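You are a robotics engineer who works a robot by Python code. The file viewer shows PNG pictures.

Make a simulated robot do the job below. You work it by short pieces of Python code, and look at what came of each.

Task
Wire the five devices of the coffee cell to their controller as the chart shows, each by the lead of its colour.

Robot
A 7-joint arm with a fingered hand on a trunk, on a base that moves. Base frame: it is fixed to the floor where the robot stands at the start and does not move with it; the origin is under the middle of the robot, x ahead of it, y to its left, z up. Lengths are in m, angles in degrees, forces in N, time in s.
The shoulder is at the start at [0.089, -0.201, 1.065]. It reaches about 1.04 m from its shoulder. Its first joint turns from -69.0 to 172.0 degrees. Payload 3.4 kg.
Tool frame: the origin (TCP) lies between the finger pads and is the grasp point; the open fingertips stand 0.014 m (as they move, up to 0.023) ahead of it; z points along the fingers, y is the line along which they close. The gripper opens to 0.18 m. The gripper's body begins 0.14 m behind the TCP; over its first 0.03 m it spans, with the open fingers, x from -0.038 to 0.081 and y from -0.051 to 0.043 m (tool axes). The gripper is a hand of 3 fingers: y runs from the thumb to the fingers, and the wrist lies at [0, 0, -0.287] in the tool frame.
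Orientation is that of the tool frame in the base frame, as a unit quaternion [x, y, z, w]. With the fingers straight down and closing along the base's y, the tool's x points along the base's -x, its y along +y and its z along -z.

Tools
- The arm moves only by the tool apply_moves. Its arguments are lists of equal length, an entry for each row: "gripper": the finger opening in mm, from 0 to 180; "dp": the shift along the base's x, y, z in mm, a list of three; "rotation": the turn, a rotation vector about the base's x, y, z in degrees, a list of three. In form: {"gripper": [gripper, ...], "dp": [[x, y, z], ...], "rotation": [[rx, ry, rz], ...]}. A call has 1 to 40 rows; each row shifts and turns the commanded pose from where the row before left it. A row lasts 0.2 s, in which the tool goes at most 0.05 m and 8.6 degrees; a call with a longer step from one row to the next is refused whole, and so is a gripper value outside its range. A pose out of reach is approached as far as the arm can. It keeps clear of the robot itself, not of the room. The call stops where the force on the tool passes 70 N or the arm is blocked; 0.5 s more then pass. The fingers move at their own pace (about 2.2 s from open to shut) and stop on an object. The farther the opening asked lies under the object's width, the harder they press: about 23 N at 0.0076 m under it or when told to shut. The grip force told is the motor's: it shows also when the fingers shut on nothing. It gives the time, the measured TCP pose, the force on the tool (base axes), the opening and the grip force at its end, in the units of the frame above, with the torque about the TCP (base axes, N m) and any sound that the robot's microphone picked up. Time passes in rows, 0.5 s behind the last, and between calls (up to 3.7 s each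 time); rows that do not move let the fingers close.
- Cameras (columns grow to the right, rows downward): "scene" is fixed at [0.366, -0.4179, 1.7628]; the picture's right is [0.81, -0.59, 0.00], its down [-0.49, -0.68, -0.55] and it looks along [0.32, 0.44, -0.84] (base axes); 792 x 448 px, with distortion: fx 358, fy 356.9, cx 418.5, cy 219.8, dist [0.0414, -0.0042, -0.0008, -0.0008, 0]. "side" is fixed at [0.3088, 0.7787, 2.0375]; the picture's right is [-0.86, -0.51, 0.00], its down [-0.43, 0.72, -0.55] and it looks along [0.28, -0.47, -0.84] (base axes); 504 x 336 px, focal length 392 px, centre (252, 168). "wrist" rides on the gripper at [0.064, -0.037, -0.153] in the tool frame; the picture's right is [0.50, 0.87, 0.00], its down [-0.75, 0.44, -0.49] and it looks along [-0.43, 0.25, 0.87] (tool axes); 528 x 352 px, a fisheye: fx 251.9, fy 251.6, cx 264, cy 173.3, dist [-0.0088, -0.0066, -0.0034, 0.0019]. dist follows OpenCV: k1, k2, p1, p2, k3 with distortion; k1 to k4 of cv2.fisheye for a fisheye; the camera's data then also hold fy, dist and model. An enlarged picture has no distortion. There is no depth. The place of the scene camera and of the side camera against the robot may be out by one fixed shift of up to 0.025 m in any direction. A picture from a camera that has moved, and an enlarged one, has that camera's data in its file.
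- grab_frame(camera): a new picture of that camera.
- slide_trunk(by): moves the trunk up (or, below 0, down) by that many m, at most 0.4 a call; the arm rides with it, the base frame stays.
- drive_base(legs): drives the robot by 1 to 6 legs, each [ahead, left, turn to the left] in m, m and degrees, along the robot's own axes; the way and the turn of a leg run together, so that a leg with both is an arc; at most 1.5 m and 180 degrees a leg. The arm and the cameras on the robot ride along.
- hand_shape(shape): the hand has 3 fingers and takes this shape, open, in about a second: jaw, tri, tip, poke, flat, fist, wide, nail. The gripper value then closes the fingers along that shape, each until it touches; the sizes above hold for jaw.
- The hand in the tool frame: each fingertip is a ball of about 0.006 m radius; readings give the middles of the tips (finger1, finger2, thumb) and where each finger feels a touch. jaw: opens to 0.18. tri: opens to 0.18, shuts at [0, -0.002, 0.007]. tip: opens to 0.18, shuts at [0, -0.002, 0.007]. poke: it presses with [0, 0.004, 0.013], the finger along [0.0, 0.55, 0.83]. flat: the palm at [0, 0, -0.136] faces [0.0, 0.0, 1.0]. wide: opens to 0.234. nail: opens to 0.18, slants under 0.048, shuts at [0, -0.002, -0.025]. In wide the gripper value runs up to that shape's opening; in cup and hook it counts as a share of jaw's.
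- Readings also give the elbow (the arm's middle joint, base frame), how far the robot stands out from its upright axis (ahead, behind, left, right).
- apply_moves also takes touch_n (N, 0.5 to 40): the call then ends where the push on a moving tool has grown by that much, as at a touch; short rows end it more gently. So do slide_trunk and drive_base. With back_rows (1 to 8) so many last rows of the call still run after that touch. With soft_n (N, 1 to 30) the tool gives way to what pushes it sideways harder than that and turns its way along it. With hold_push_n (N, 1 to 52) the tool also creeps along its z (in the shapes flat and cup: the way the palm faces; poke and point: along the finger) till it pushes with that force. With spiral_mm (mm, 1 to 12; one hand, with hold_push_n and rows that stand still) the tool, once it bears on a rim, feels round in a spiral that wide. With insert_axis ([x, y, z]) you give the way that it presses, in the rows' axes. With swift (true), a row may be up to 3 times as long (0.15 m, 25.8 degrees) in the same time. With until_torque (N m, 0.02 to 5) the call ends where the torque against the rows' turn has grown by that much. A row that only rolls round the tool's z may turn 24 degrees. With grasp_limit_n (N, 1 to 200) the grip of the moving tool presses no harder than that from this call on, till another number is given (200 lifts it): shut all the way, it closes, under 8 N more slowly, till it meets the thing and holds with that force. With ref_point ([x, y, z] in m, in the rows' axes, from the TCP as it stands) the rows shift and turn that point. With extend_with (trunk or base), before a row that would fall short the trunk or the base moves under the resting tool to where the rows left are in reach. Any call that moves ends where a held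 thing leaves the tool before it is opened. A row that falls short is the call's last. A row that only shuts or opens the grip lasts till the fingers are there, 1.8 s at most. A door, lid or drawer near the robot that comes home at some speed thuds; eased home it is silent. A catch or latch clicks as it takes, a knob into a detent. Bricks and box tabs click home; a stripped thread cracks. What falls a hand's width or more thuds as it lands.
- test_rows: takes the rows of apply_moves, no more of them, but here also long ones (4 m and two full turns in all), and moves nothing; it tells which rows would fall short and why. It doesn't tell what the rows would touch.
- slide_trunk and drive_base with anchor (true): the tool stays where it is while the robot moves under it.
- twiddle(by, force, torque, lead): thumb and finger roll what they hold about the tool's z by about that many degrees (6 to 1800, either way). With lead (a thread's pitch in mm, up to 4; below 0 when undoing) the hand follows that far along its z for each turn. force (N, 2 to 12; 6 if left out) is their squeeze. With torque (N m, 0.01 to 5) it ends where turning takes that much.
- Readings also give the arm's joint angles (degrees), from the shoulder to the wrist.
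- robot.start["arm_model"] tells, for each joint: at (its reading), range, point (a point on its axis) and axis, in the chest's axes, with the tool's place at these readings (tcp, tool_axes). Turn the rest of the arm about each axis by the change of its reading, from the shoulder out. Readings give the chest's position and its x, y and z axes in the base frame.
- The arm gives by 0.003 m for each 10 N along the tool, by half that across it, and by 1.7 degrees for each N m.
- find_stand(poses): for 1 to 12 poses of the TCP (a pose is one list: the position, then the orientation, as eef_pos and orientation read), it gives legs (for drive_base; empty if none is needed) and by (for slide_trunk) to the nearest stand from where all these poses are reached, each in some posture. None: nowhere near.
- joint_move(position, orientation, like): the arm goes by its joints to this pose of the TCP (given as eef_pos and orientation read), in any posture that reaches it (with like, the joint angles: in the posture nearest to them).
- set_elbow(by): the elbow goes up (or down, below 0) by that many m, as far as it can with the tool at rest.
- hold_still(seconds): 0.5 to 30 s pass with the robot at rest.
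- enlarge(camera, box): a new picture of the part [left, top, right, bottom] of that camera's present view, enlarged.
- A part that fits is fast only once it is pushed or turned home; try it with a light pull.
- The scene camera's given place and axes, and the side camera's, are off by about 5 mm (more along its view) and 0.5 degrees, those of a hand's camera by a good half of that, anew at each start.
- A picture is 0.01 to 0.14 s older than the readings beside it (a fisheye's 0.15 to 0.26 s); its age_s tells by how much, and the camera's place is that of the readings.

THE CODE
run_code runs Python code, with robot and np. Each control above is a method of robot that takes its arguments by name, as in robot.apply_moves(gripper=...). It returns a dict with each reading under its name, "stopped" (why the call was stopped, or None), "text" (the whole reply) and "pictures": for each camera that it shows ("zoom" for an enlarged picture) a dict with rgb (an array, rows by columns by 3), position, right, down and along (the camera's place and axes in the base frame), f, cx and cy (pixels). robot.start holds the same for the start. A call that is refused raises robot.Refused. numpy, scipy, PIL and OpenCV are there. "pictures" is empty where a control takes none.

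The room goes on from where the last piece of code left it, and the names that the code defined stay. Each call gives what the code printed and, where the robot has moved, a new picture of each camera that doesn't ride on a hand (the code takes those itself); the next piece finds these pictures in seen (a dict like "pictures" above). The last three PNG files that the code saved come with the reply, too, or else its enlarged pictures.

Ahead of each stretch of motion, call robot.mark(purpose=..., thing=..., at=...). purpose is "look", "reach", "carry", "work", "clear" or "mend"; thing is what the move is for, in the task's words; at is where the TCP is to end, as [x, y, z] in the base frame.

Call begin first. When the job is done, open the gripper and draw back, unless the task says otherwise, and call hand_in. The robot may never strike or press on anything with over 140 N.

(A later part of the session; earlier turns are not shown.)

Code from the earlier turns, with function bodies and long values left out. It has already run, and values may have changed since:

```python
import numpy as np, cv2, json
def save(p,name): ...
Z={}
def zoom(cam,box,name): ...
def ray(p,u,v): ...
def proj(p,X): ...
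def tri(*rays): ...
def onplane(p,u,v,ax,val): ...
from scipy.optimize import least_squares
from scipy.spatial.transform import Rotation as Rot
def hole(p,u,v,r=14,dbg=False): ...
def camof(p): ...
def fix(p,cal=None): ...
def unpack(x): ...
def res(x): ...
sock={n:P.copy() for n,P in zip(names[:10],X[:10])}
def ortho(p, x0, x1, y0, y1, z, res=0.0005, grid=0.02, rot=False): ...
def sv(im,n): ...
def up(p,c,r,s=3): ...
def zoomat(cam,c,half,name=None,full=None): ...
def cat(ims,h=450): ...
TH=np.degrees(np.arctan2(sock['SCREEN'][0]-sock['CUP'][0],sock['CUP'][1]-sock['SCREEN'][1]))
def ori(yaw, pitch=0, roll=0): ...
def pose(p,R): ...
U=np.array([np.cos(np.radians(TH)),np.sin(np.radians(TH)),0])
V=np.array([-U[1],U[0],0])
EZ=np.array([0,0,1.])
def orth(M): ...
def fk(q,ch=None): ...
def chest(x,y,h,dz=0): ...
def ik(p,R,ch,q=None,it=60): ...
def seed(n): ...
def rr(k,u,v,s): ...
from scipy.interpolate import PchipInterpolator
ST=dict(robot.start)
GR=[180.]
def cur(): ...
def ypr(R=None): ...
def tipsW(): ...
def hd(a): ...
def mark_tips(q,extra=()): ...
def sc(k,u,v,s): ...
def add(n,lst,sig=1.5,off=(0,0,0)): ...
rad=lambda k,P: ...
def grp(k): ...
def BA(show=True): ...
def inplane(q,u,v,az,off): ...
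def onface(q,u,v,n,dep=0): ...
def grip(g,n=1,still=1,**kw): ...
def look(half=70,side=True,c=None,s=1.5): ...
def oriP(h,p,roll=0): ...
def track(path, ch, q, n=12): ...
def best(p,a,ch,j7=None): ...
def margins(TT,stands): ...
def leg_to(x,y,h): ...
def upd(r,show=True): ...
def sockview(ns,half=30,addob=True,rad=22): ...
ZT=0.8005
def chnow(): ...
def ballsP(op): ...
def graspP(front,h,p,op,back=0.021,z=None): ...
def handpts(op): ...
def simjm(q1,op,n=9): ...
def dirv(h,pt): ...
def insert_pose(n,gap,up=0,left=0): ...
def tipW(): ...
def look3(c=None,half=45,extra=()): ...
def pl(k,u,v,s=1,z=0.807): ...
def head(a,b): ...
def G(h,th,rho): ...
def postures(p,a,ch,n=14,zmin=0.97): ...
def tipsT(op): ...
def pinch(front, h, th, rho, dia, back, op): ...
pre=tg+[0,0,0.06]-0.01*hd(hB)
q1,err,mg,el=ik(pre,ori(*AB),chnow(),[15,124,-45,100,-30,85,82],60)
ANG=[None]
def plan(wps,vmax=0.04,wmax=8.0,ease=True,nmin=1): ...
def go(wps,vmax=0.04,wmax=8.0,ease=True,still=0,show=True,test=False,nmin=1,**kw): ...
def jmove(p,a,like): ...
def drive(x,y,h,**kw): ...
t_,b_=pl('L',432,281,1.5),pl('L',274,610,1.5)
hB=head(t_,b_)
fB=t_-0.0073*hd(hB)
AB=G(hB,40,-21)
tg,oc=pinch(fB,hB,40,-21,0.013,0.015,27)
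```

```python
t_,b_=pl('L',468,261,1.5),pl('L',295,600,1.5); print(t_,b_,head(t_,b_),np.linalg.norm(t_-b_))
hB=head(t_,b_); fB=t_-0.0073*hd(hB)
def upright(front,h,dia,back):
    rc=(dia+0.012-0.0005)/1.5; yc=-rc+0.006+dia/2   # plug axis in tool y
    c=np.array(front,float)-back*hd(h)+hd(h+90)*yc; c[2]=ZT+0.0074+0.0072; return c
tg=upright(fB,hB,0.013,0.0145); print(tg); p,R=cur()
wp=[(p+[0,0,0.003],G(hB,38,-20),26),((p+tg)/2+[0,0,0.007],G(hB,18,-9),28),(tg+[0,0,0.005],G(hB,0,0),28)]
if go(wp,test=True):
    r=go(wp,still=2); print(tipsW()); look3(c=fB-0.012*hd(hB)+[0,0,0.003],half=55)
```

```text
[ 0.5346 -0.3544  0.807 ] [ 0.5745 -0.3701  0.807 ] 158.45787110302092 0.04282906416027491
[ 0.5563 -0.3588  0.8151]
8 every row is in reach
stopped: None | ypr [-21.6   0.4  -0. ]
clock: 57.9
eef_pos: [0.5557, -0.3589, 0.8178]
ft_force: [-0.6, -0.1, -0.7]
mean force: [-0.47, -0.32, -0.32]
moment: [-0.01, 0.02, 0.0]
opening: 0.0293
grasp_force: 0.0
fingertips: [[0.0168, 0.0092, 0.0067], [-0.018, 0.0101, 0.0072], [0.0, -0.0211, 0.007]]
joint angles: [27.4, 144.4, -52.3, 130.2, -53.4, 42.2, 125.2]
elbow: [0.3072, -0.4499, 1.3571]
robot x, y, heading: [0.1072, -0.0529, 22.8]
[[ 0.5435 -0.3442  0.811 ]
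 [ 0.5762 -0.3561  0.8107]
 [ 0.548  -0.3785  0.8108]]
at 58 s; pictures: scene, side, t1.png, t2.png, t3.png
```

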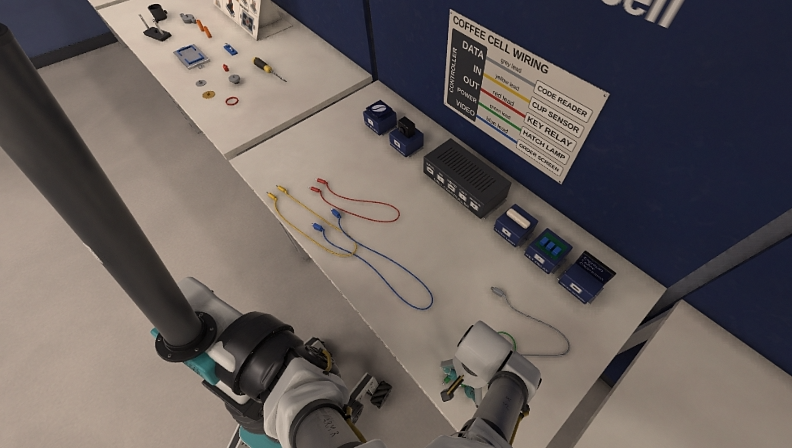

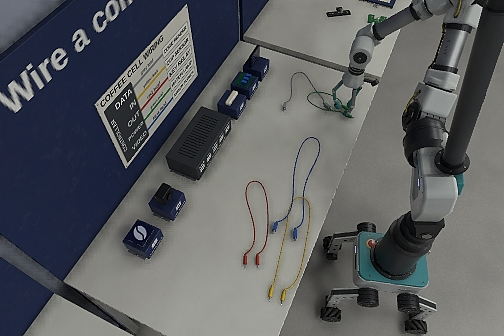

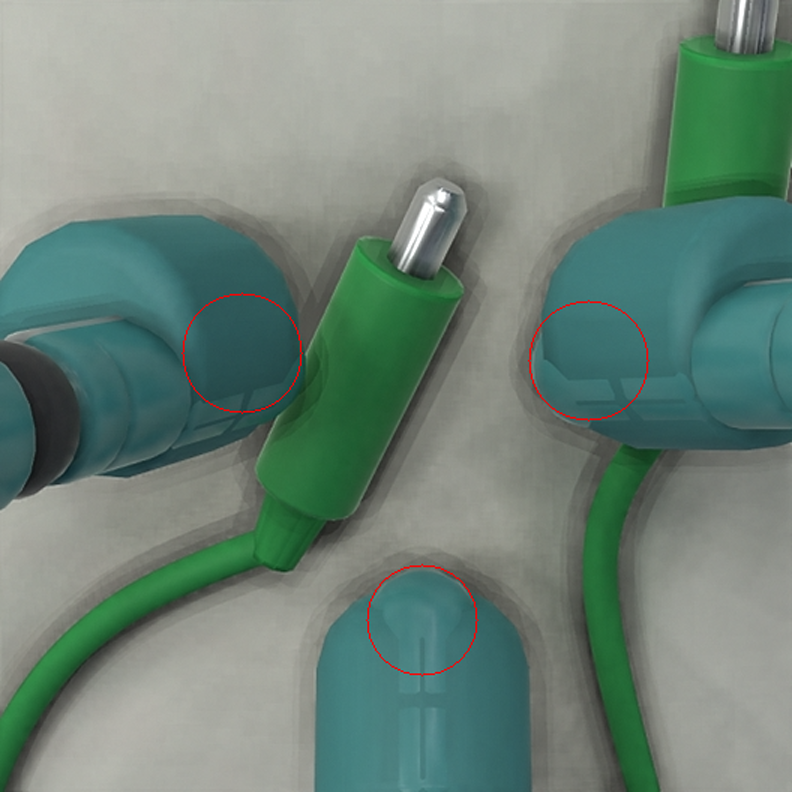

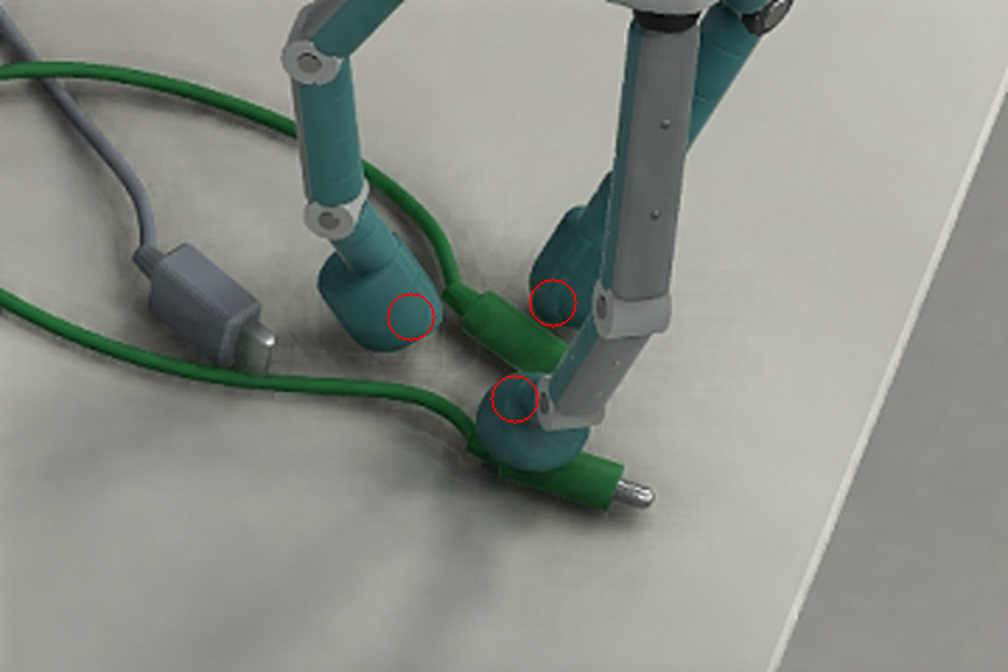

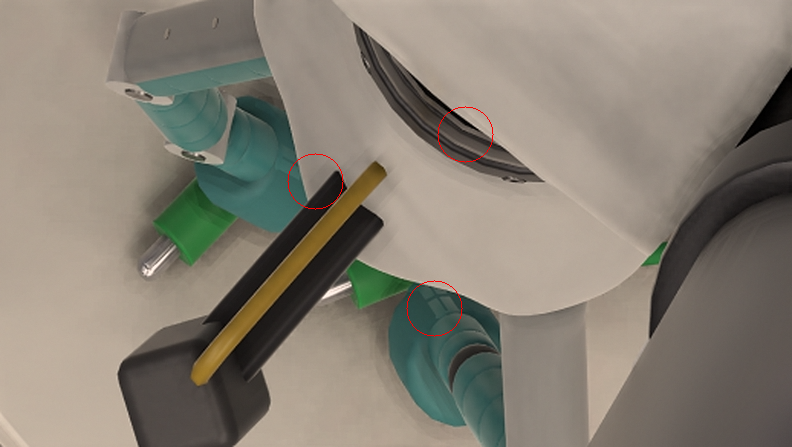

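```python
t_,b_=pl('L',441,206,1.5),pl('L',278,552,1.5); print(t_,b_,head(t_,b_),np.linalg.norm(t_-b_))
hB=head(t_,b_); fB=t_-0.0073*hd(hB); tg=upright(fB,hB,0.013,0.0145); print(tg)
r=go([(tg+[0,0,0.002],G(hB,0,0),28),(tg-[0,0,0.004],G(hB,0,0),28)],vmax=0.002,ease=False,touch_n=3.0); print(tipsW())
r=grip(0,2,still=2,grasp_limit_n=7); print(tipsW()); look3(c=fB-0.012*hd(hB)+[0,0,0.003],half=55)
```

```text
[ 0.5313 -0.3609  0.807 ] [ 0.5721 -0.3726  0.807 ] 164.02199150561697 0.042440014210093545
[ 0.5533 -0.3632  0.8151]
stopped: stopped in row 6: the force on the tool changed by as much as was asked; the commanded pose now lies on the row's line, as far along as the tool got | ypr [-15.7   0.1   0.1]
clock: 60.0
eef_pos: [0.5535, -0.3632, 0.8153]
ft_force: [0.3, 1.4, 3.6]
moment: [0.03, 0.02, 0.0]
opening: 0.0286
grasp_force: 0.0
fingertips: [[0.0179, 0.0095, 0.0071], [-0.018, 0.0101, 0.0072], [0.0, -0.0211, 0.007]]
touch: [[0.0186, 0.0101, 0.0143], [-0.018, 0.0097, 0.0146], -]
joint angles: [36.6, 136.6, -52.7, 128.8, -63.2, 51.4, 127.3]
elbow: [0.2972, -0.501, 1.3158]
robot x, y, heading: [0.1072, -0.0529, 22.8]
[[ 0.5389 -0.3492  0.8082]
 [ 0.5736 -0.3584  0.8082]
 [ 0.5478 -0.3835  0.8083]]
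stopped: None | ypr [-15.7  -0.    0.1]
clock: 61.4
eef_pos: [0.5535, -0.3632, 0.8148]
ft_force: [0.8, 0.2, 1.4]
mean force: [-0.15, 0.25, 1.6]
moment: [0.02, 0.04, 0.01]
opening: 0.0146
grasp_force: 7.5
fingertips: [[0.0049, 0.0052, 0.0048], [-0.0052, 0.0051, 0.0044], [0.0005, -0.0138, 0.0073]]
touch: [[0.0041, 0.0019, 0.0062], [-0.0039, 0.0022, 0.0053], [0.0008, -0.0102, 0.0076]]
joint angles: [36.5, 136.6, -52.7, 128.8, -63.3, 51.3, 127.4]
elbow: [0.2972, -0.501, 1.3158]
robot x, y, heading: [0.1073, -0.0529, 22.8]
[[ 0.5502 -0.3569  0.81  ]
 [ 0.5599 -0.3597  0.8104]
 [ 0.5493 -0.3763  0.8075]]
at 61 s; pictures: scene, side, t1.png, t2.png, t3.png
```

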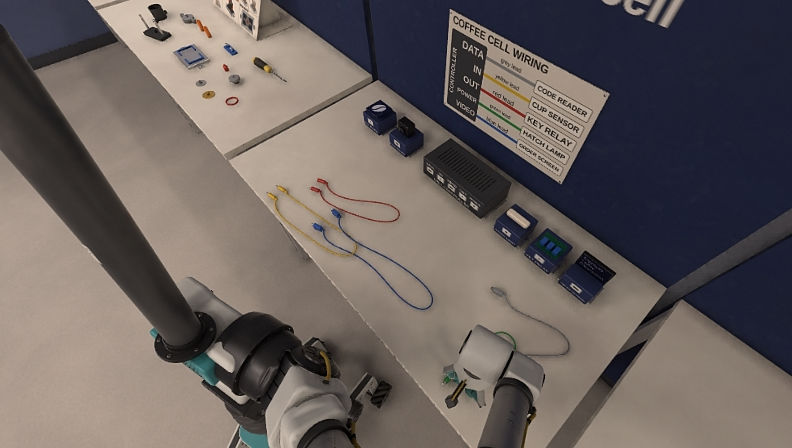

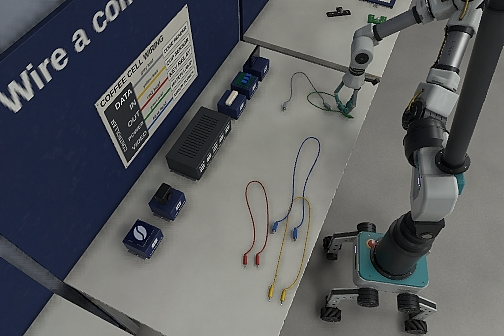

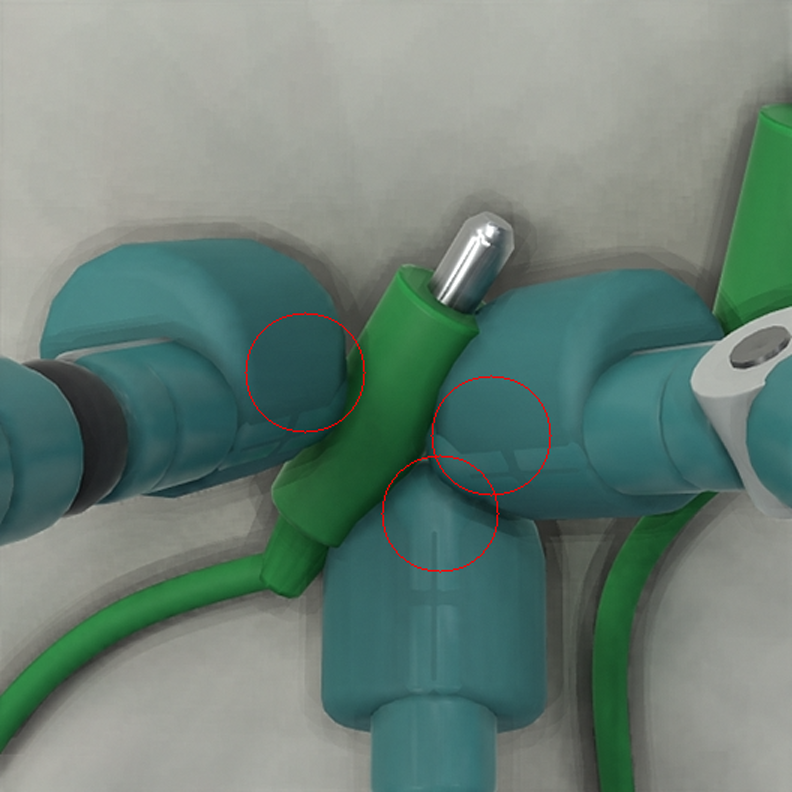

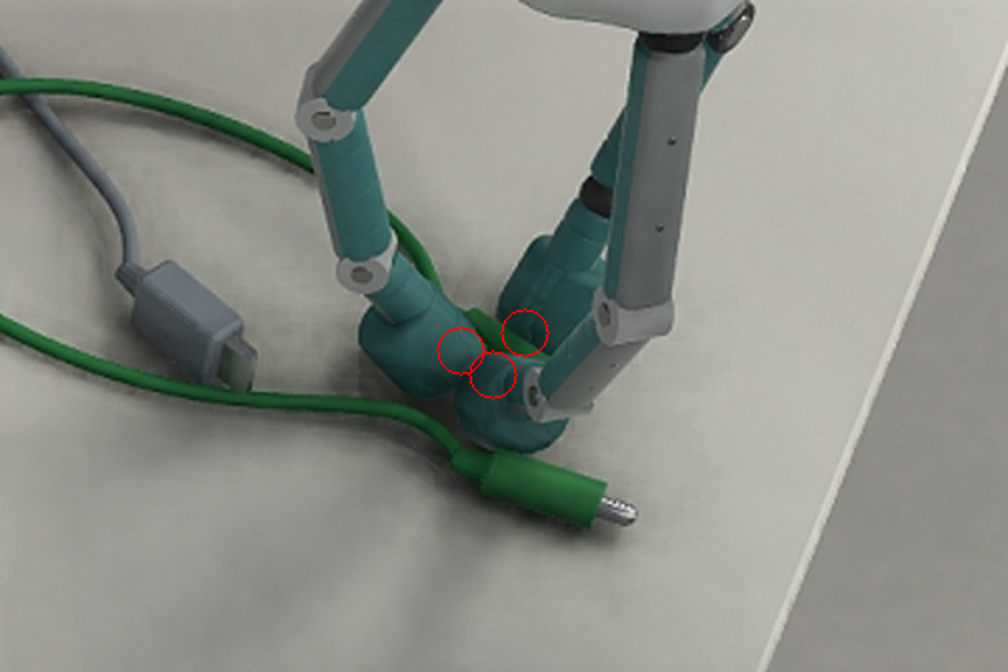

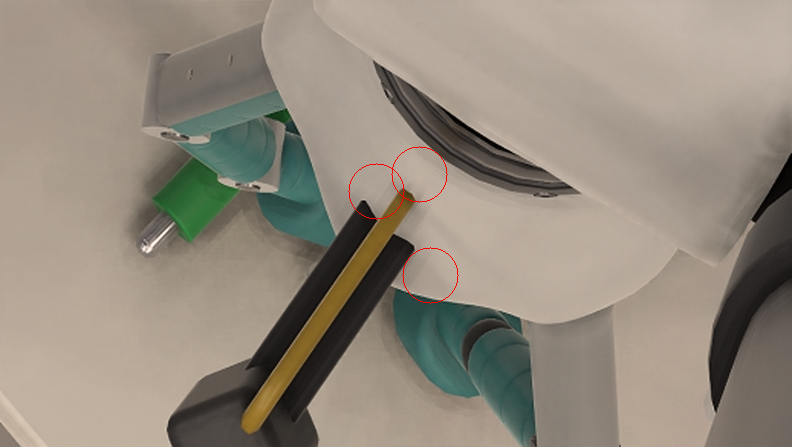

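```python
PC=np.array([0,-0.0041,0.0065])
def tilt_wps(h,th,rho,zc,n=4):
    p,R=cur(); c=p+R.apply(PC); w=[]
    for t in np.linspace(0,1,n+1)[1:]:
        a=G(h,th*t,rho*t); cc=c.copy(); cc[2]=c[2]+(zc-c[2])*t; w.append((cc-ori(*a).apply(PC),a,None))
    return w
wp=tilt_wps(hB,48,-6,0.8098)
if go(wp,wmax=6,test=True):
    r=go(wp,wmax=6,still=2); print(tipsW()); look3(c=fB-0.012*hd(hB)+[0,0,0.003],half=55)
```

```text
10 every row is in reach
stopped: None | ypr [-16.1 -48.1   5.8]
clock: 63.9
eef_pos: [0.5589, -0.3653, 0.8146]
ft_force: [0.8, -0.2, 2.5]
mean force: [0.28, -0.52, 2.7]
moment: [-0.01, -0.03, -0.03]
opening: 0.0141
grasp_force: 7.4
fingertips: [[0.0049, 0.0052, 0.0048], [-0.0043, 0.0066, 0.0051], [0.0005, -0.0138, 0.0073]]
touch: [-, [-0.005, 0.0036, 0.0054], [-0.0011, -0.0096, 0.0069]]
joint angles: [6.6, 108.6, -28.7, 88.7, -43.2, 99.5, 109.2]
elbow: [0.4433, -0.5291, 1.172]
robot x, y, heading: [0.1073, -0.0529, 22.8]
[[ 0.5537 -0.3585  0.8156]
 [ 0.56   -0.3581  0.8087]
 [ 0.5497 -0.3765  0.8087]]
at 64 s; pictures: scene, side, t1.png, t2.png, t3.png
```

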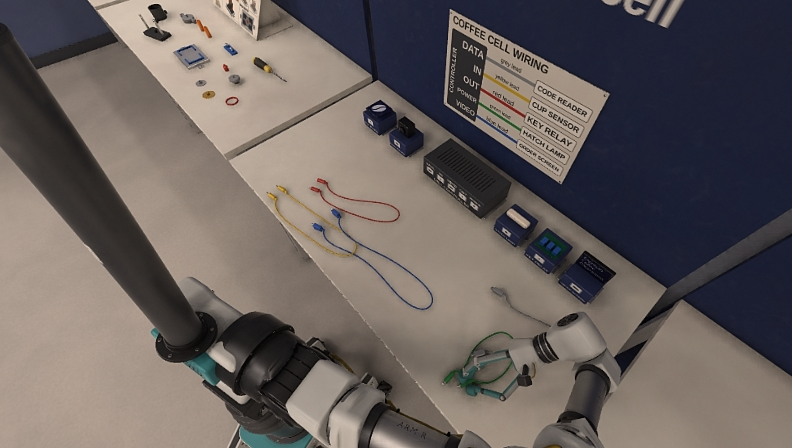

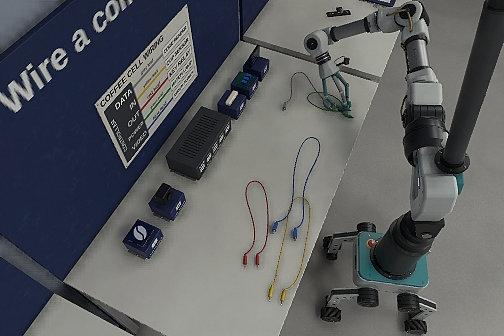

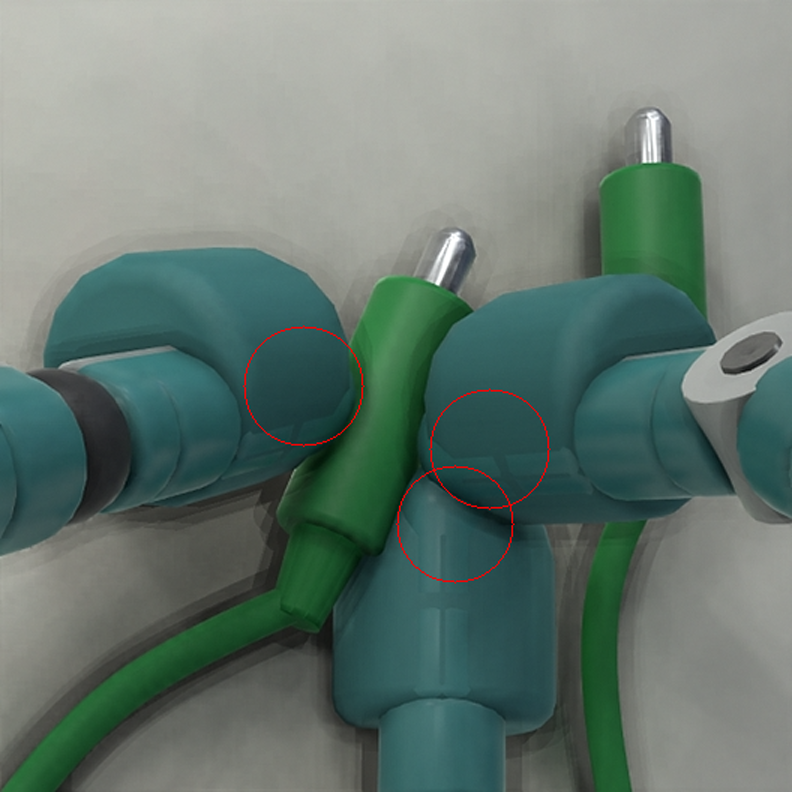

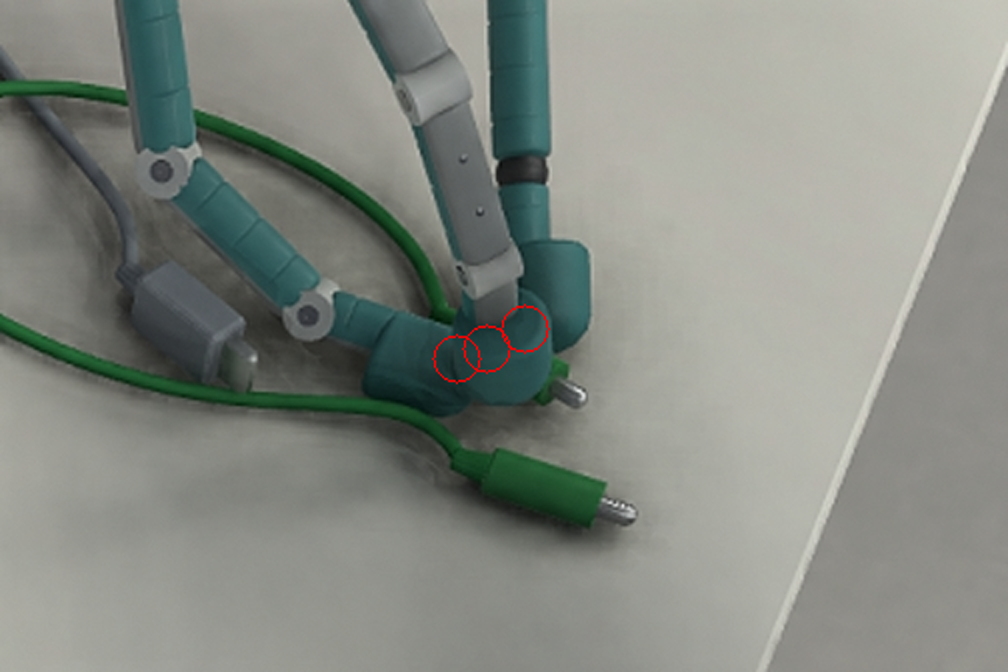

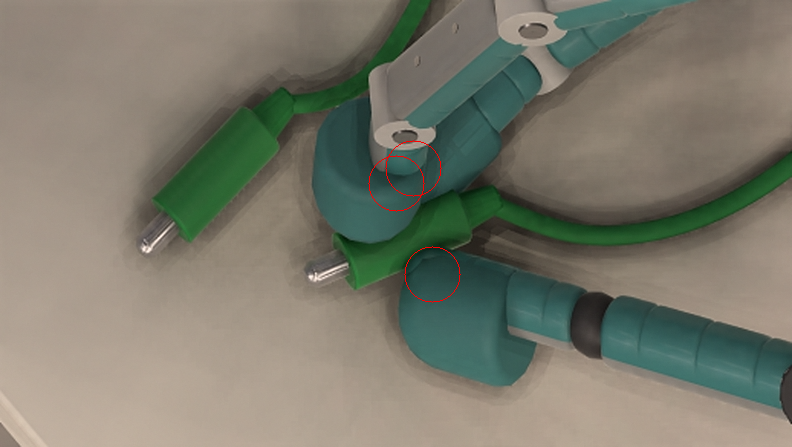

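```python
from scipy.spatial import ConvexHull
# plug frame: origin at the body's front face, x forward, y along the width
def ring(x,r,n=48):
    a=np.linspace(0,2*np.pi,n,endpoint=False); return np.c_[np.full(n,x),r*np.cos(a),r*np.sin(a)]
def rbox(x0,x1,w,t,e):
    s=np.array([[np.cos(a)*np.cos(b),np.sin(a)*np.cos(b),np.sin(b)] for a in np.linspace(0,np.pi/2,4) for b in np.linspace(0,np.pi/2,4)]); P=[]
    for sx,x in((1,x1-e),(-1,x0+e)):
        for sy in(1,-1):
            for sz in(1,-1): P.append(np.array([x,sy*(w/2-e),sz*(t/2-e)])+e*s*[sx,sy,sz])
    return np.vstack(P)
def parts(M):
    L=M['L']; lb=M['lb']; lp=M['lp']
    boot=np.vstack([ring(-L,M['rb0']),ring(-L-lb,M['rb1'])])
    if 'R' in M:
        R_=M['R']; e=0.6; body=np.vstack([ring(0,R_-e),ring(-0.3*e,R_-0.3*e),ring(-e,R_),ring(-L+e,R_),ring(-L+0.3*e,R_-0.3*e),ring(-L,R_-e)])
        rp=M['rp']; pin=np.vstack([ring(0,rp),ring(lp-0.75*rp,rp),ring(lp,0.45*rp)])
    else:
        body=rbox(-L,0,M['W'],M['T'],1.2); c=M['ch']
        pin=np.array([[x,sy*(M['w']/2-d),sz*(M['t']/2-d)] for x,d in((0,0),(lp-c*1.3,0),(lp,c)) for sy in(1,-1) for sz in(1,-1)])
    return [body/1000,boot/1000,pin/1000]
def outline(f,Pw,step=6):
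    # sample points on the visible outer outline: (part,i,j,t,normal)
    uv=[proj(f,P) for P in Pw]; H=[ConvexHull(u) for u in uv]; S=[]
    for k,(u,h) in enumerate(zip(uv,H)):
        V_=h.vertices; seg=np.linalg.norm(u[np.roll(V_,-1)]-u[V_],axis=1); cs=np.r_[0,np.cumsum(seg)]
        for s in np.arange(step/2,cs[-1],step):
            m=np.searchsorted(cs,s)-1; i,j=V_[m],V_[(m+1)%len(V_)]; t=(s-cs[m])/seg[m]; pt=u[i]*(1-t)+u[j]*t
            if any(k2!=k and (H[k2].equations[:,:2]@pt+H[k2].equations[:,2]).max()<2 for k2 in range(len(uv))): continue
            d=(u[j]-u[i])/seg[m]; S.append((k,i,j,t,np.array([d[1],-d[0]]),pt))
    return S
def tealmask(rgb):
    h=cv2.cvtColor(rgb,cv2.COLOR_RGB2HSV); return (h[...,0]>=80)&(h[...,0]<=99)&(h[...,1]>75)
def fitplug(M,org,Rp,keys,free=(),prior=None,ranges=(14,8,5,3,3),show='t1.png',wts=None,shift=True):
    M=dict(M); org=np.array(org,float); Fs=[fix(Z[k]) for k in keys]; offs=np.zeros((len(keys),2))
    ims=[cv2.GaussianBlur(Z[k]['rgb'].astype(np.float32),(0,0),1.0) for k in keys]; tm=[cv2.dilate(tealmask(cv2.GaussianBlur(Z[k]['rgb'],(0,0),1)).astype(np.uint8),np.ones((7,7),np.uint8)) for k in keys]
    mmpx=[(org-f['position'])@f['along']/f['f']*1000 for f in Fs]; M0=dict(M)
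    for rg in ranges:
        Pw=[org+Rp.apply(P) for P in parts(M)]; D=[]
        for c,f in enumerate(Fs):
            r_=max(2,int(round(rg*0.15/mmpx[c]))) if rg>3 else 3; ts=np.arange(-r_,r_+0.01,0.5); d=[]
            for k,i,j,t,n,pt in outline(f,Pw,5 if c==0 else 4):
                pt=pt+offs[c]; xy=(pt+np.outer(ts,n)).astype(np.float32); Hh,Ww=tm[c].shape
                if xy.min()<2 or xy[:,0].max()>Ww-3 or xy[:,1].max()>Hh-3 or tm[c][int(pt[1]),int(pt[0])]: continue
                pr=cv2.remap(ims[c],xy[None,:,0],xy[None,:,1],cv2.INTER_LINEAR)[0]; g=np.gradient(pr,axis=0)*2
                gm=np.sqrt((g**2).sum(1)+6*((g-g.mean(1,keepdims=True))**2).sum(1)); m=int((gm*np.exp(-0.5*(ts/(1.2*r_))**2)).argmax())
                if m in(0,len(ts)-1) or gm[m]<5: continue
                a,b,c_=gm[m-1:m+2]; dt=0.25*(a-c_)/min(a-2*b+c_,-1e-6); e=pt+n*(ts[m]+np.clip(dt,-.5,.5))
                if tm[c][int(e[1]),int(e[0])]: continue
                d.append((k,i,j,t,n,e,min(1,gm[m]/25)))
            D.append(d)
        def res(x):
            Mx=dict(M); 
            for a,v in zip(free,x[6+2*len(keys):]): Mx[a]=M[a]+v
            o=org+x[:3]/1000; Rx=Rp*Rot.from_rotvec(x[3:6]/30); Pw=[o+Rx.apply(P) for P in parts(Mx)]; r=[]
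            for c,(f,d) in enumerate(zip(Fs,D)):
                of=offs[c]+x[6+2*c:8+2*c]; r+=list(of*mmpx[c]/(0.001 if c==0 or not shift else 0.8)*3)
                if not d: continue
                P=np.array([Pw[k][i]*(1-t)+Pw[k][j]*t for k,i,j,t,n,e,w in d]); uv=proj(f,P)+of
                r+=list(((uv-np.array([q[5] for q in d]))*np.array([q[4] for q in d])).sum(1)*np.array([q[6] for q in d])/0.8)
            if 'R' in M: r.append(x[3]*10)
            r+=[(Mx[a]-M0[a])/0.5 for a in free]; r+=list(x[:6]*0.05)
            if prior: r+=list(np.array(prior(o,Rx,Mx))*3)
            return np.array(r)
        s=least_squares(res,np.zeros(6+2*len(keys)+len(free)),loss='cauchy',f_scale=max(1.0,rg/3),max_nfev=15,diff_step=None); x=s.x
        org=org+x[:3]/1000; Rp=Rp*Rot.from_rotvec(x[3:6]/30); offs+=x[6:6+2*len(keys)].reshape(-1,2)
        for a,v in zip(free,x[6+2*len(keys):]): M[a]=round(M[a]+v,2)
    out=[]; Pw=[org+Rp.apply(P) for P in parts(M)]
    for c,(k,f) in enumerate(zip(keys,Fs)):
        cen=proj(f,org-Rp.apply([0.012,0,0]))[0]; hw=int(30/mmpx[c]); sc_=600/(2*hw); A_=np.array([[sc_,0,300-cen[0]*sc_],[0,sc_,300-cen[1]*sc_]])
        im=cv2.warpAffine(Z[k]['rgb'],A_,(600,600),flags=cv2.INTER_CUBIC)
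        for q in outline(f,Pw,3): u=A_@np.r_[q[5]+offs[c],1]; cv2.circle(im,(int(round(u[0])),int(round(u[1]))),1,(255,0,255),-1)
        out.append(im)
    if show: sv(np.hstack(out),show)
    d=Rp.apply([1,0,0]); w=Rp.apply([0,1,0])
    print('front',org,'heading %.1f pitch %.1f'%(np.degrees(np.arctan2(d[1],d[0]))%360,np.degrees(np.arcsin(d[2]))),'' if 'R' in M else 'width axis rise %.1f'%np.degrees(np.arcsin(w[2])),'pts',[len(d) for d in D],'med res %.2f'%np.median(np.abs(s.fun)),'offs mm',(offs*np.array(mmpx)[:,None]).round(1).tolist()[1:],{a:M[a] for a in free})
    return org,Rp,M
def Rplug(h,pt=0,roll=0): return Rot.from_euler('ZYX',[h,-pt,roll],degrees=True)
MG=dict(L=28,lb=8,lp=10,R=6.5,rp=2.7,rb0=4.2,rb1=2.8)
Z['a0']=Z['L']
X,e=tri(ray(fix(Z['L']),453/1.5,251/1.5),ray(fix(Z['LS']),577/2,395/2),ray(fix(Z['LC']),320,272)); X2,e2=tri(ray(fix(Z['L']),301/1.5,612/1.5),ray(fix(Z['LC']),497,200)); print(X,e,X2,e2)
d=(X-X2)/np.linalg.norm(X-X2)
org,Rp,MG=fitplug(MG,X-0.0075*d,Rplug(head(X,X2),np.degrees(np.arcsin(d[2]))),['L','LC','LS'],free=('L','lb','lp','R','rp','rb0','rb1'))
p,R=cur(); print(R.inv().apply(org-p),R.inv().apply(Rp.apply([1,0,0])))
```

```text
[ 0.5301 -0.3618  0.8094] [0.0005467548234275263, 0.0006900067401221687, 0.0003370511363528281] [ 0.5715 -0.373   0.8053] [0.0005411333143952506, 0.0005411333143952425]
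front [ 0.5367 -0.3626  0.8079] heading 164.4 pitch 7.2  pts [59, 64, 13] med res 0.34 offs mm [[-0.1, 0.6], [0.1, 0.0]] {'L': np.float64(27.91), 'lb': np.float64(9.25), 'lp': np.float64(8.99), 'R': np.float64(6.29), 'rp': np.float64(1.79), 'rb0': np.float64(4.08), 'rb1': np.float64(2.71)}
[ 0.01   -0.0042  0.0206] [0.7552 0.0042 0.6555]
at 64 s; pictures: t1.png
```

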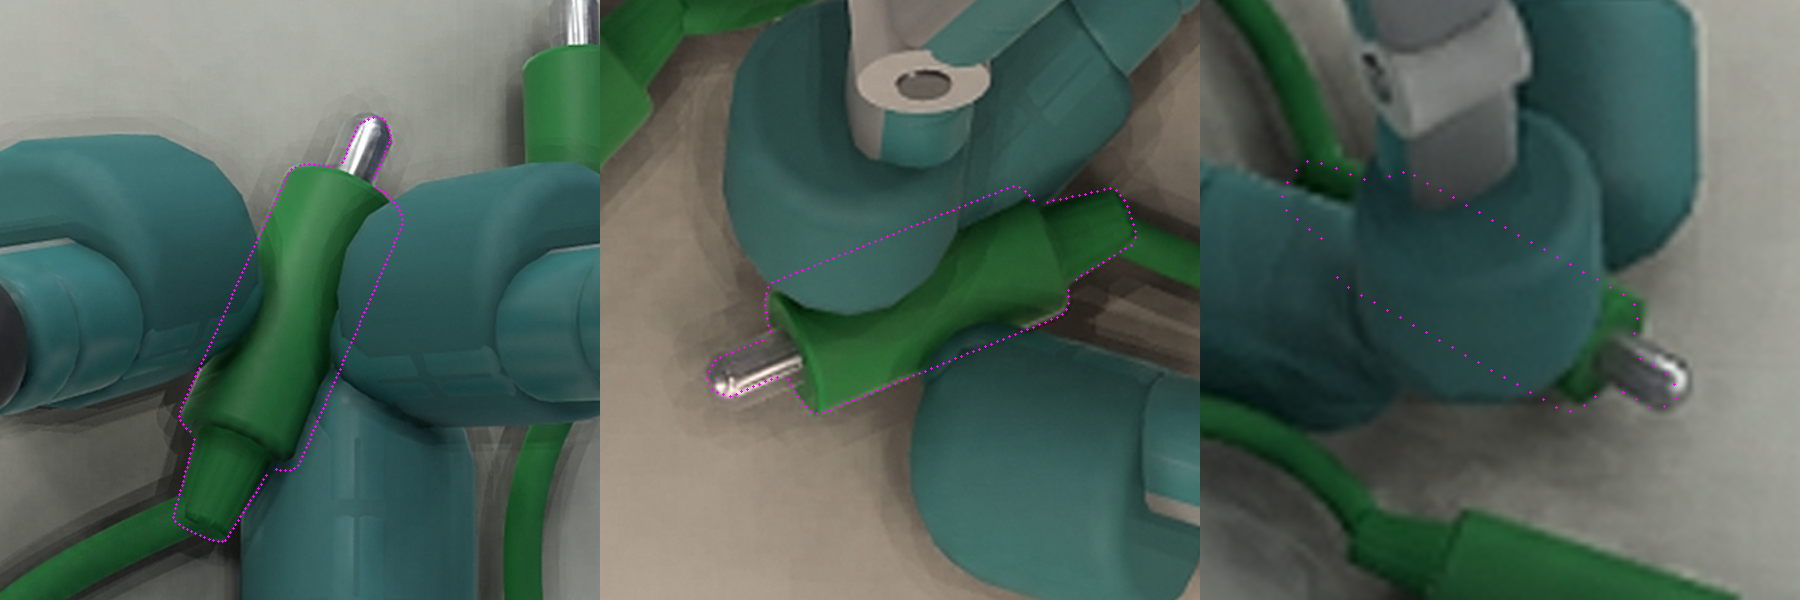

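```python
MG=dict(L=28,lb=9,lp=9.5,R=6.4,rp=2.6,rb0=4.1,rb1=2.7)
PL=dict(o=R.inv().apply(org-p),R=R.inv()*Rp,M=MG)
def nopin(M): return M
def inhand(keys=('L','LC','LS'),ranges=(12,6,3,3),wide=55,prior=True):
    p,R=cur(); o=p+R.apply(PL['o']); Rp=R*PL['R']; c=o-Rp.apply([0.012,0,0])
    Z['L']=zoomat('wrist',c,wide)
    if 'LS' in keys: Z['LS']=zoomat('side',c,20)
    if 'LC' in keys: Z['LC']=zoomat('scene',c,20)
    T_=np.array(ST['fingertips']); ym=(T_[2,1]+T_[:2,1].max()*0.5+T_[:2,1].mean()*0.5)/2
    def pri(o_,Rx,Mx):
        ot=R.inv().apply(o_-p); dt=R.inv().apply(Rx.apply([1,0,0])); s=-(ot-PC)@dt; return [((ot+s*dt)[1]-ym)/0.001]
    o,Rp,_=fitplug(PL['M'],o,Rp,list(keys),ranges=ranges,prior=pri if prior else None)
    PL['o']=R.inv().apply(o-p); PL['R']=R.inv()*Rp; d=PL['R'].apply([1,0,0]); PL['d']=d; PL['tip']=PL['o']+d*PL['M']['lp']/1000
    w=np.array([-d[2],0,d[0]]); w/=np.linalg.norm(w)
    print('tool: front',PL['o']*1000,'theta %.1f'%np.degrees(np.arctan2(d[2],d[0])),'skew %.1f'%np.degrees(np.arcsin(d[1])),'| tips behind front',((PL['o']-T_)@d*1000).round(1),'tips above axis',((PL['o']-T_)@w*1000).round(1))
    if 'R' not in PL['M']: print('  width axis (tool)',PL['R'].apply([0,1,0]))
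robot.mark(purpose='carry',thing='green lead plug to POWER socket',at=[float(x) for x in sock['POWER']-0.02*U])
p,R=cur()
r=go([(p+[0.002,0.002,0.025],G(hB,46,-4),None)],vmax=0.012,still=1); inhand()
```

```text
stopped: None | ypr [-16.1 -46.    4.1]
clock: 65.2
eef_pos: [0.5616, -0.3617, 0.8385]
ft_force: [-0.3, -0.8, -0.7]
moment: [-0.01, 0.07, -0.01]
opening: 0.0139
grasp_force: 4.9
fingertips: [[0.0049, 0.0052, 0.0048], [-0.0064, 0.006, 0.0061], [0.0005, -0.0138, 0.0073]]
touch: [[0.0028, 0.002, 0.008], [-0.0037, 0.0023, 0.0062], [-0.0012, -0.0095, 0.0084]]
joint angles: [9.3, 112.2, -29.5, 91.2, -42.4, 99.1, 111.4]
elbow: [0.4393, -0.5213, 1.1968]
robot x, y, heading: [0.1072, -0.0529, 22.8]
front [ 0.5393 -0.3592  0.8319] heading 162.2 pitch 11.0  pts [59, 63, 14] med res 0.84 offs mm [[0.1, 0.9], [1.1, -1.0]] {}
tool: front [10.8473 -4.2635 20.2867] theta 35.1 skew 2.4 | tips behind front [13.4 21.8 16.3] tips above axis [9.3 1.7 4.7]
at 65 s; pictures: scene, side, t1.png
```

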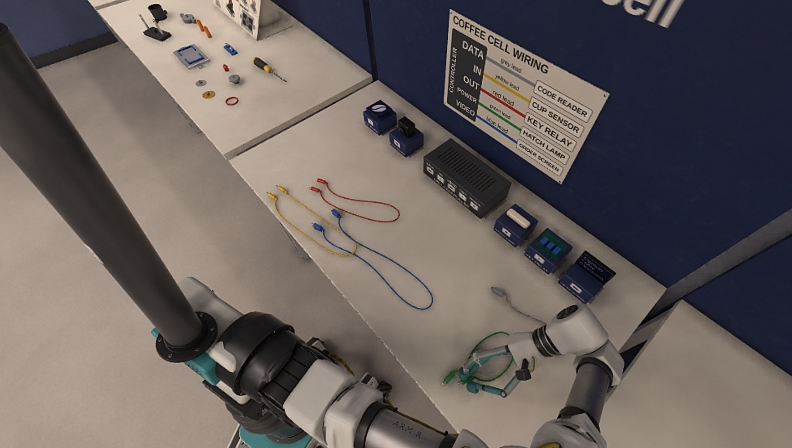

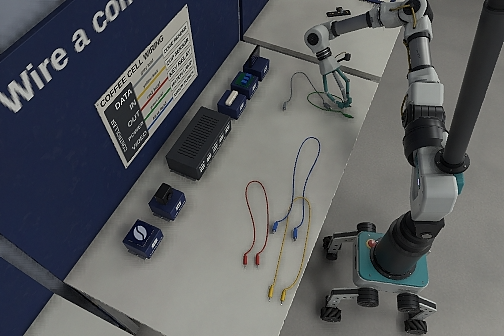

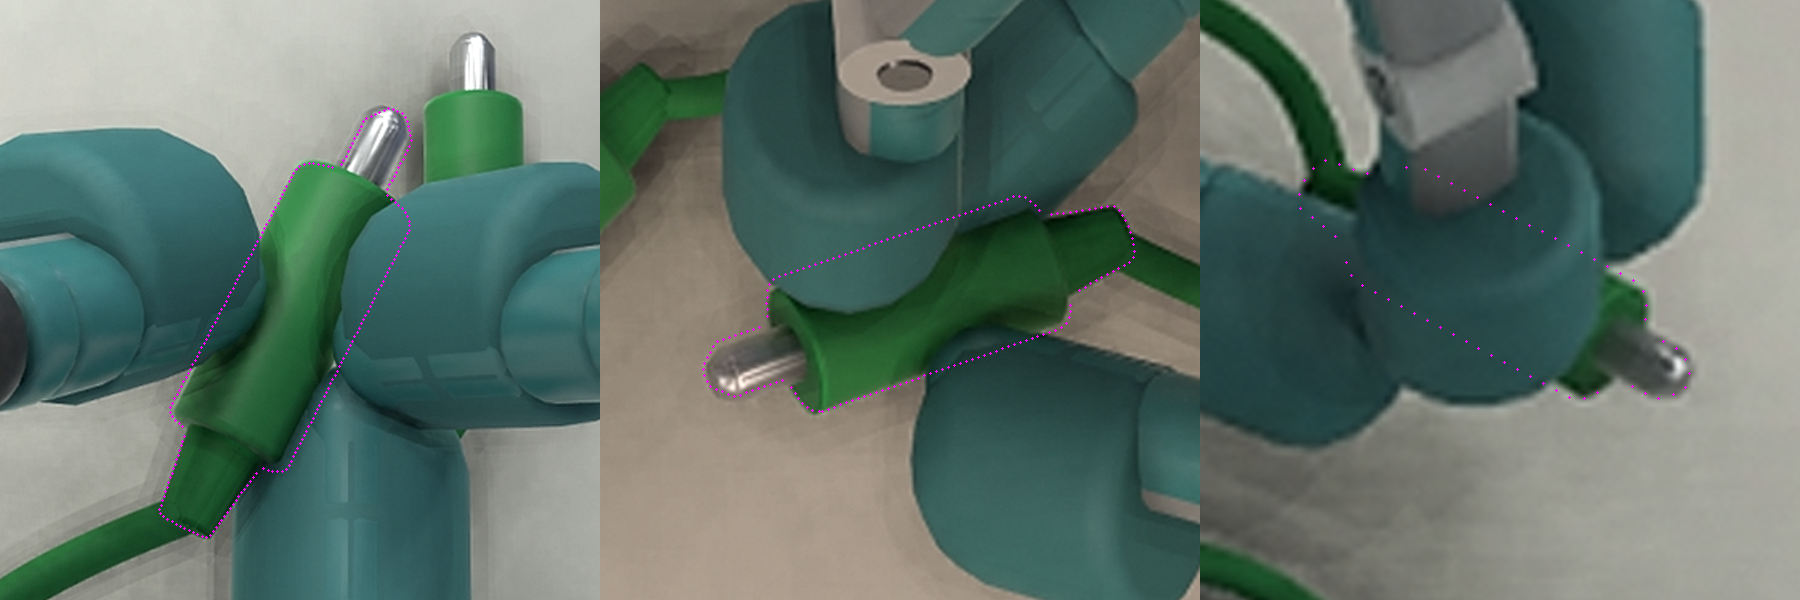

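```python
def insert_pose(n,gap,rho=15,up=0,left=0,hoff=360,derr=(0,0)):
    tgt=dirv(TH+derr[0],derr[1])
    x=least_squares(lambda x:ori(*G(x[0],x[1],rho)).apply(PL['d'])-tgt,[TH+hoff,38]).x; a=G(x[0],x[1],rho)
    return sock[n]-gap*U+up*EZ+left*V-ori(*a).apply(PL['tip']),np.array(a)
tg,A=insert_pose('POWER',0.012); print(tg,A)
wp=[([0.58,-0.355,0.91],G(178,30,0),None),([0.65,-0.29,0.96],G(250,10,0),None),([0.76,-0.12,0.93],G(330,15,8),None),(tg-0.03*U+[0,-0.008,0.012],A+[-4,3,0],None),(tg,A,None)]
if go(wp,test=True,vmax=0.04,wmax=8.2):
    r=go(wp,vmax=0.04,wmax=8.2,still=1,grasp_limit_n=8); inhand()
```

```text
[ 0.8547 -0.0079  0.8491] [188.8193 -35.739  -15.    ]
29 every row is in reach
stopped: None | ypr [-171.2  -35.7  -15.1]
clock: 71.4
eef_pos: [0.8553, -0.0077, 0.8483]
ft_force: [0.1, 0.3, -0.3]
moment: [0.0, 0.02, 0.01]
opening: 0.0131
grasp_force: 5.4
fingertips: [[0.0051, 0.0043, 0.0043], [-0.0054, 0.0067, 0.005], [0.0005, -0.0138, 0.0073]]
touch: [-, [-0.0031, 0.0031, 0.0055], [-0.0014, -0.0105, 0.0079]]
joint angles: [-30.6, 131.9, 33.1, 106.4, -98.9, 36.9, -11.2]
elbow: [0.5603, -0.3795, 1.2443]
robot x, y, heading: [0.1072, -0.0529, 22.8]
front [0.8736 0.0033 0.8368] heading 10.2 pitch -2.0  pts [58, 18, 15] med res 0.58 offs mm [[2.1, 0.0], [0.8, -0.1]] {}
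tool: front [ 8.3944 -4.7907 22.2653] theta 37.9 skew -0.8 | tips behind front [13.8 21.7 15.3] tips above axis [12.1  5.1  7. ]
at 71 s; pictures: scene, side, t1.png
```

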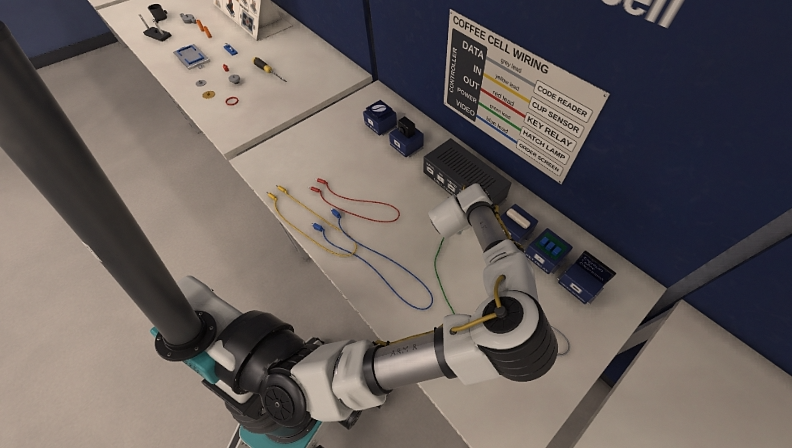

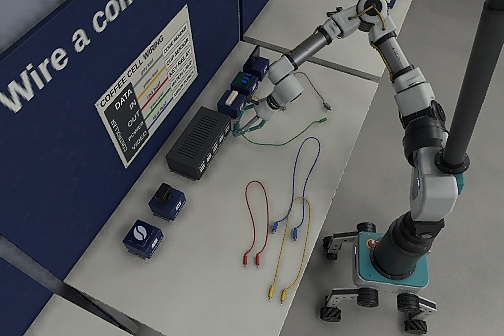

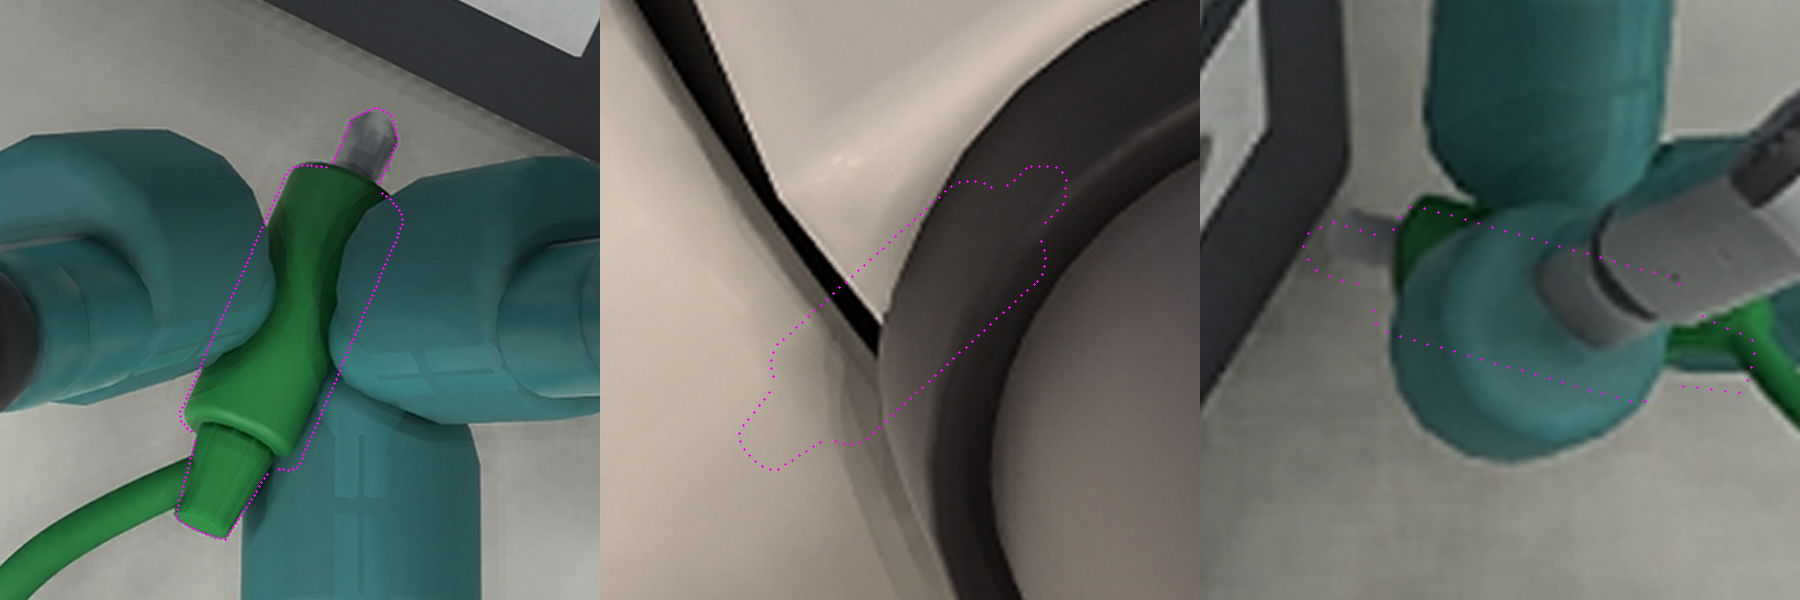

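```python
sockview(['POWER','OUT','VIDEO'],half=40)
c=(tipW()+sock['POWER'])/2
q=zoomat('wrist',c,45); Z['L2']=q; sv(cv2.resize(mark_tips(q,[tipW(),sock['POWER']]),None,fx=1.5,fy=1.5,interpolation=cv2.INTER_CUBIC),'t1.png')
q=zoomat('side',c,20); Z['LS2']=q; sv(cv2.resize(mark_tips(q,[tipW(),sock['POWER']]),None,fx=3,fy=3,interpolation=cv2.INTER_CUBIC)[200:800,300:1200],'t2.png')
```

```text
POWER S11 pix err [  6.8 -41. ] on face (left,up) mm [ 0.62 11.1 ] area 949
OUT S12 pix err [  7.7 -31.9] on face (left,up) mm [-2.45 10.13] area 399
VIDEO S13 pix err [  7.3 -22.5] on face (left,up) mm [-4.98  9.21] area 1300
at 71 s; pictures: t3.png, t1.png, t2.png
```

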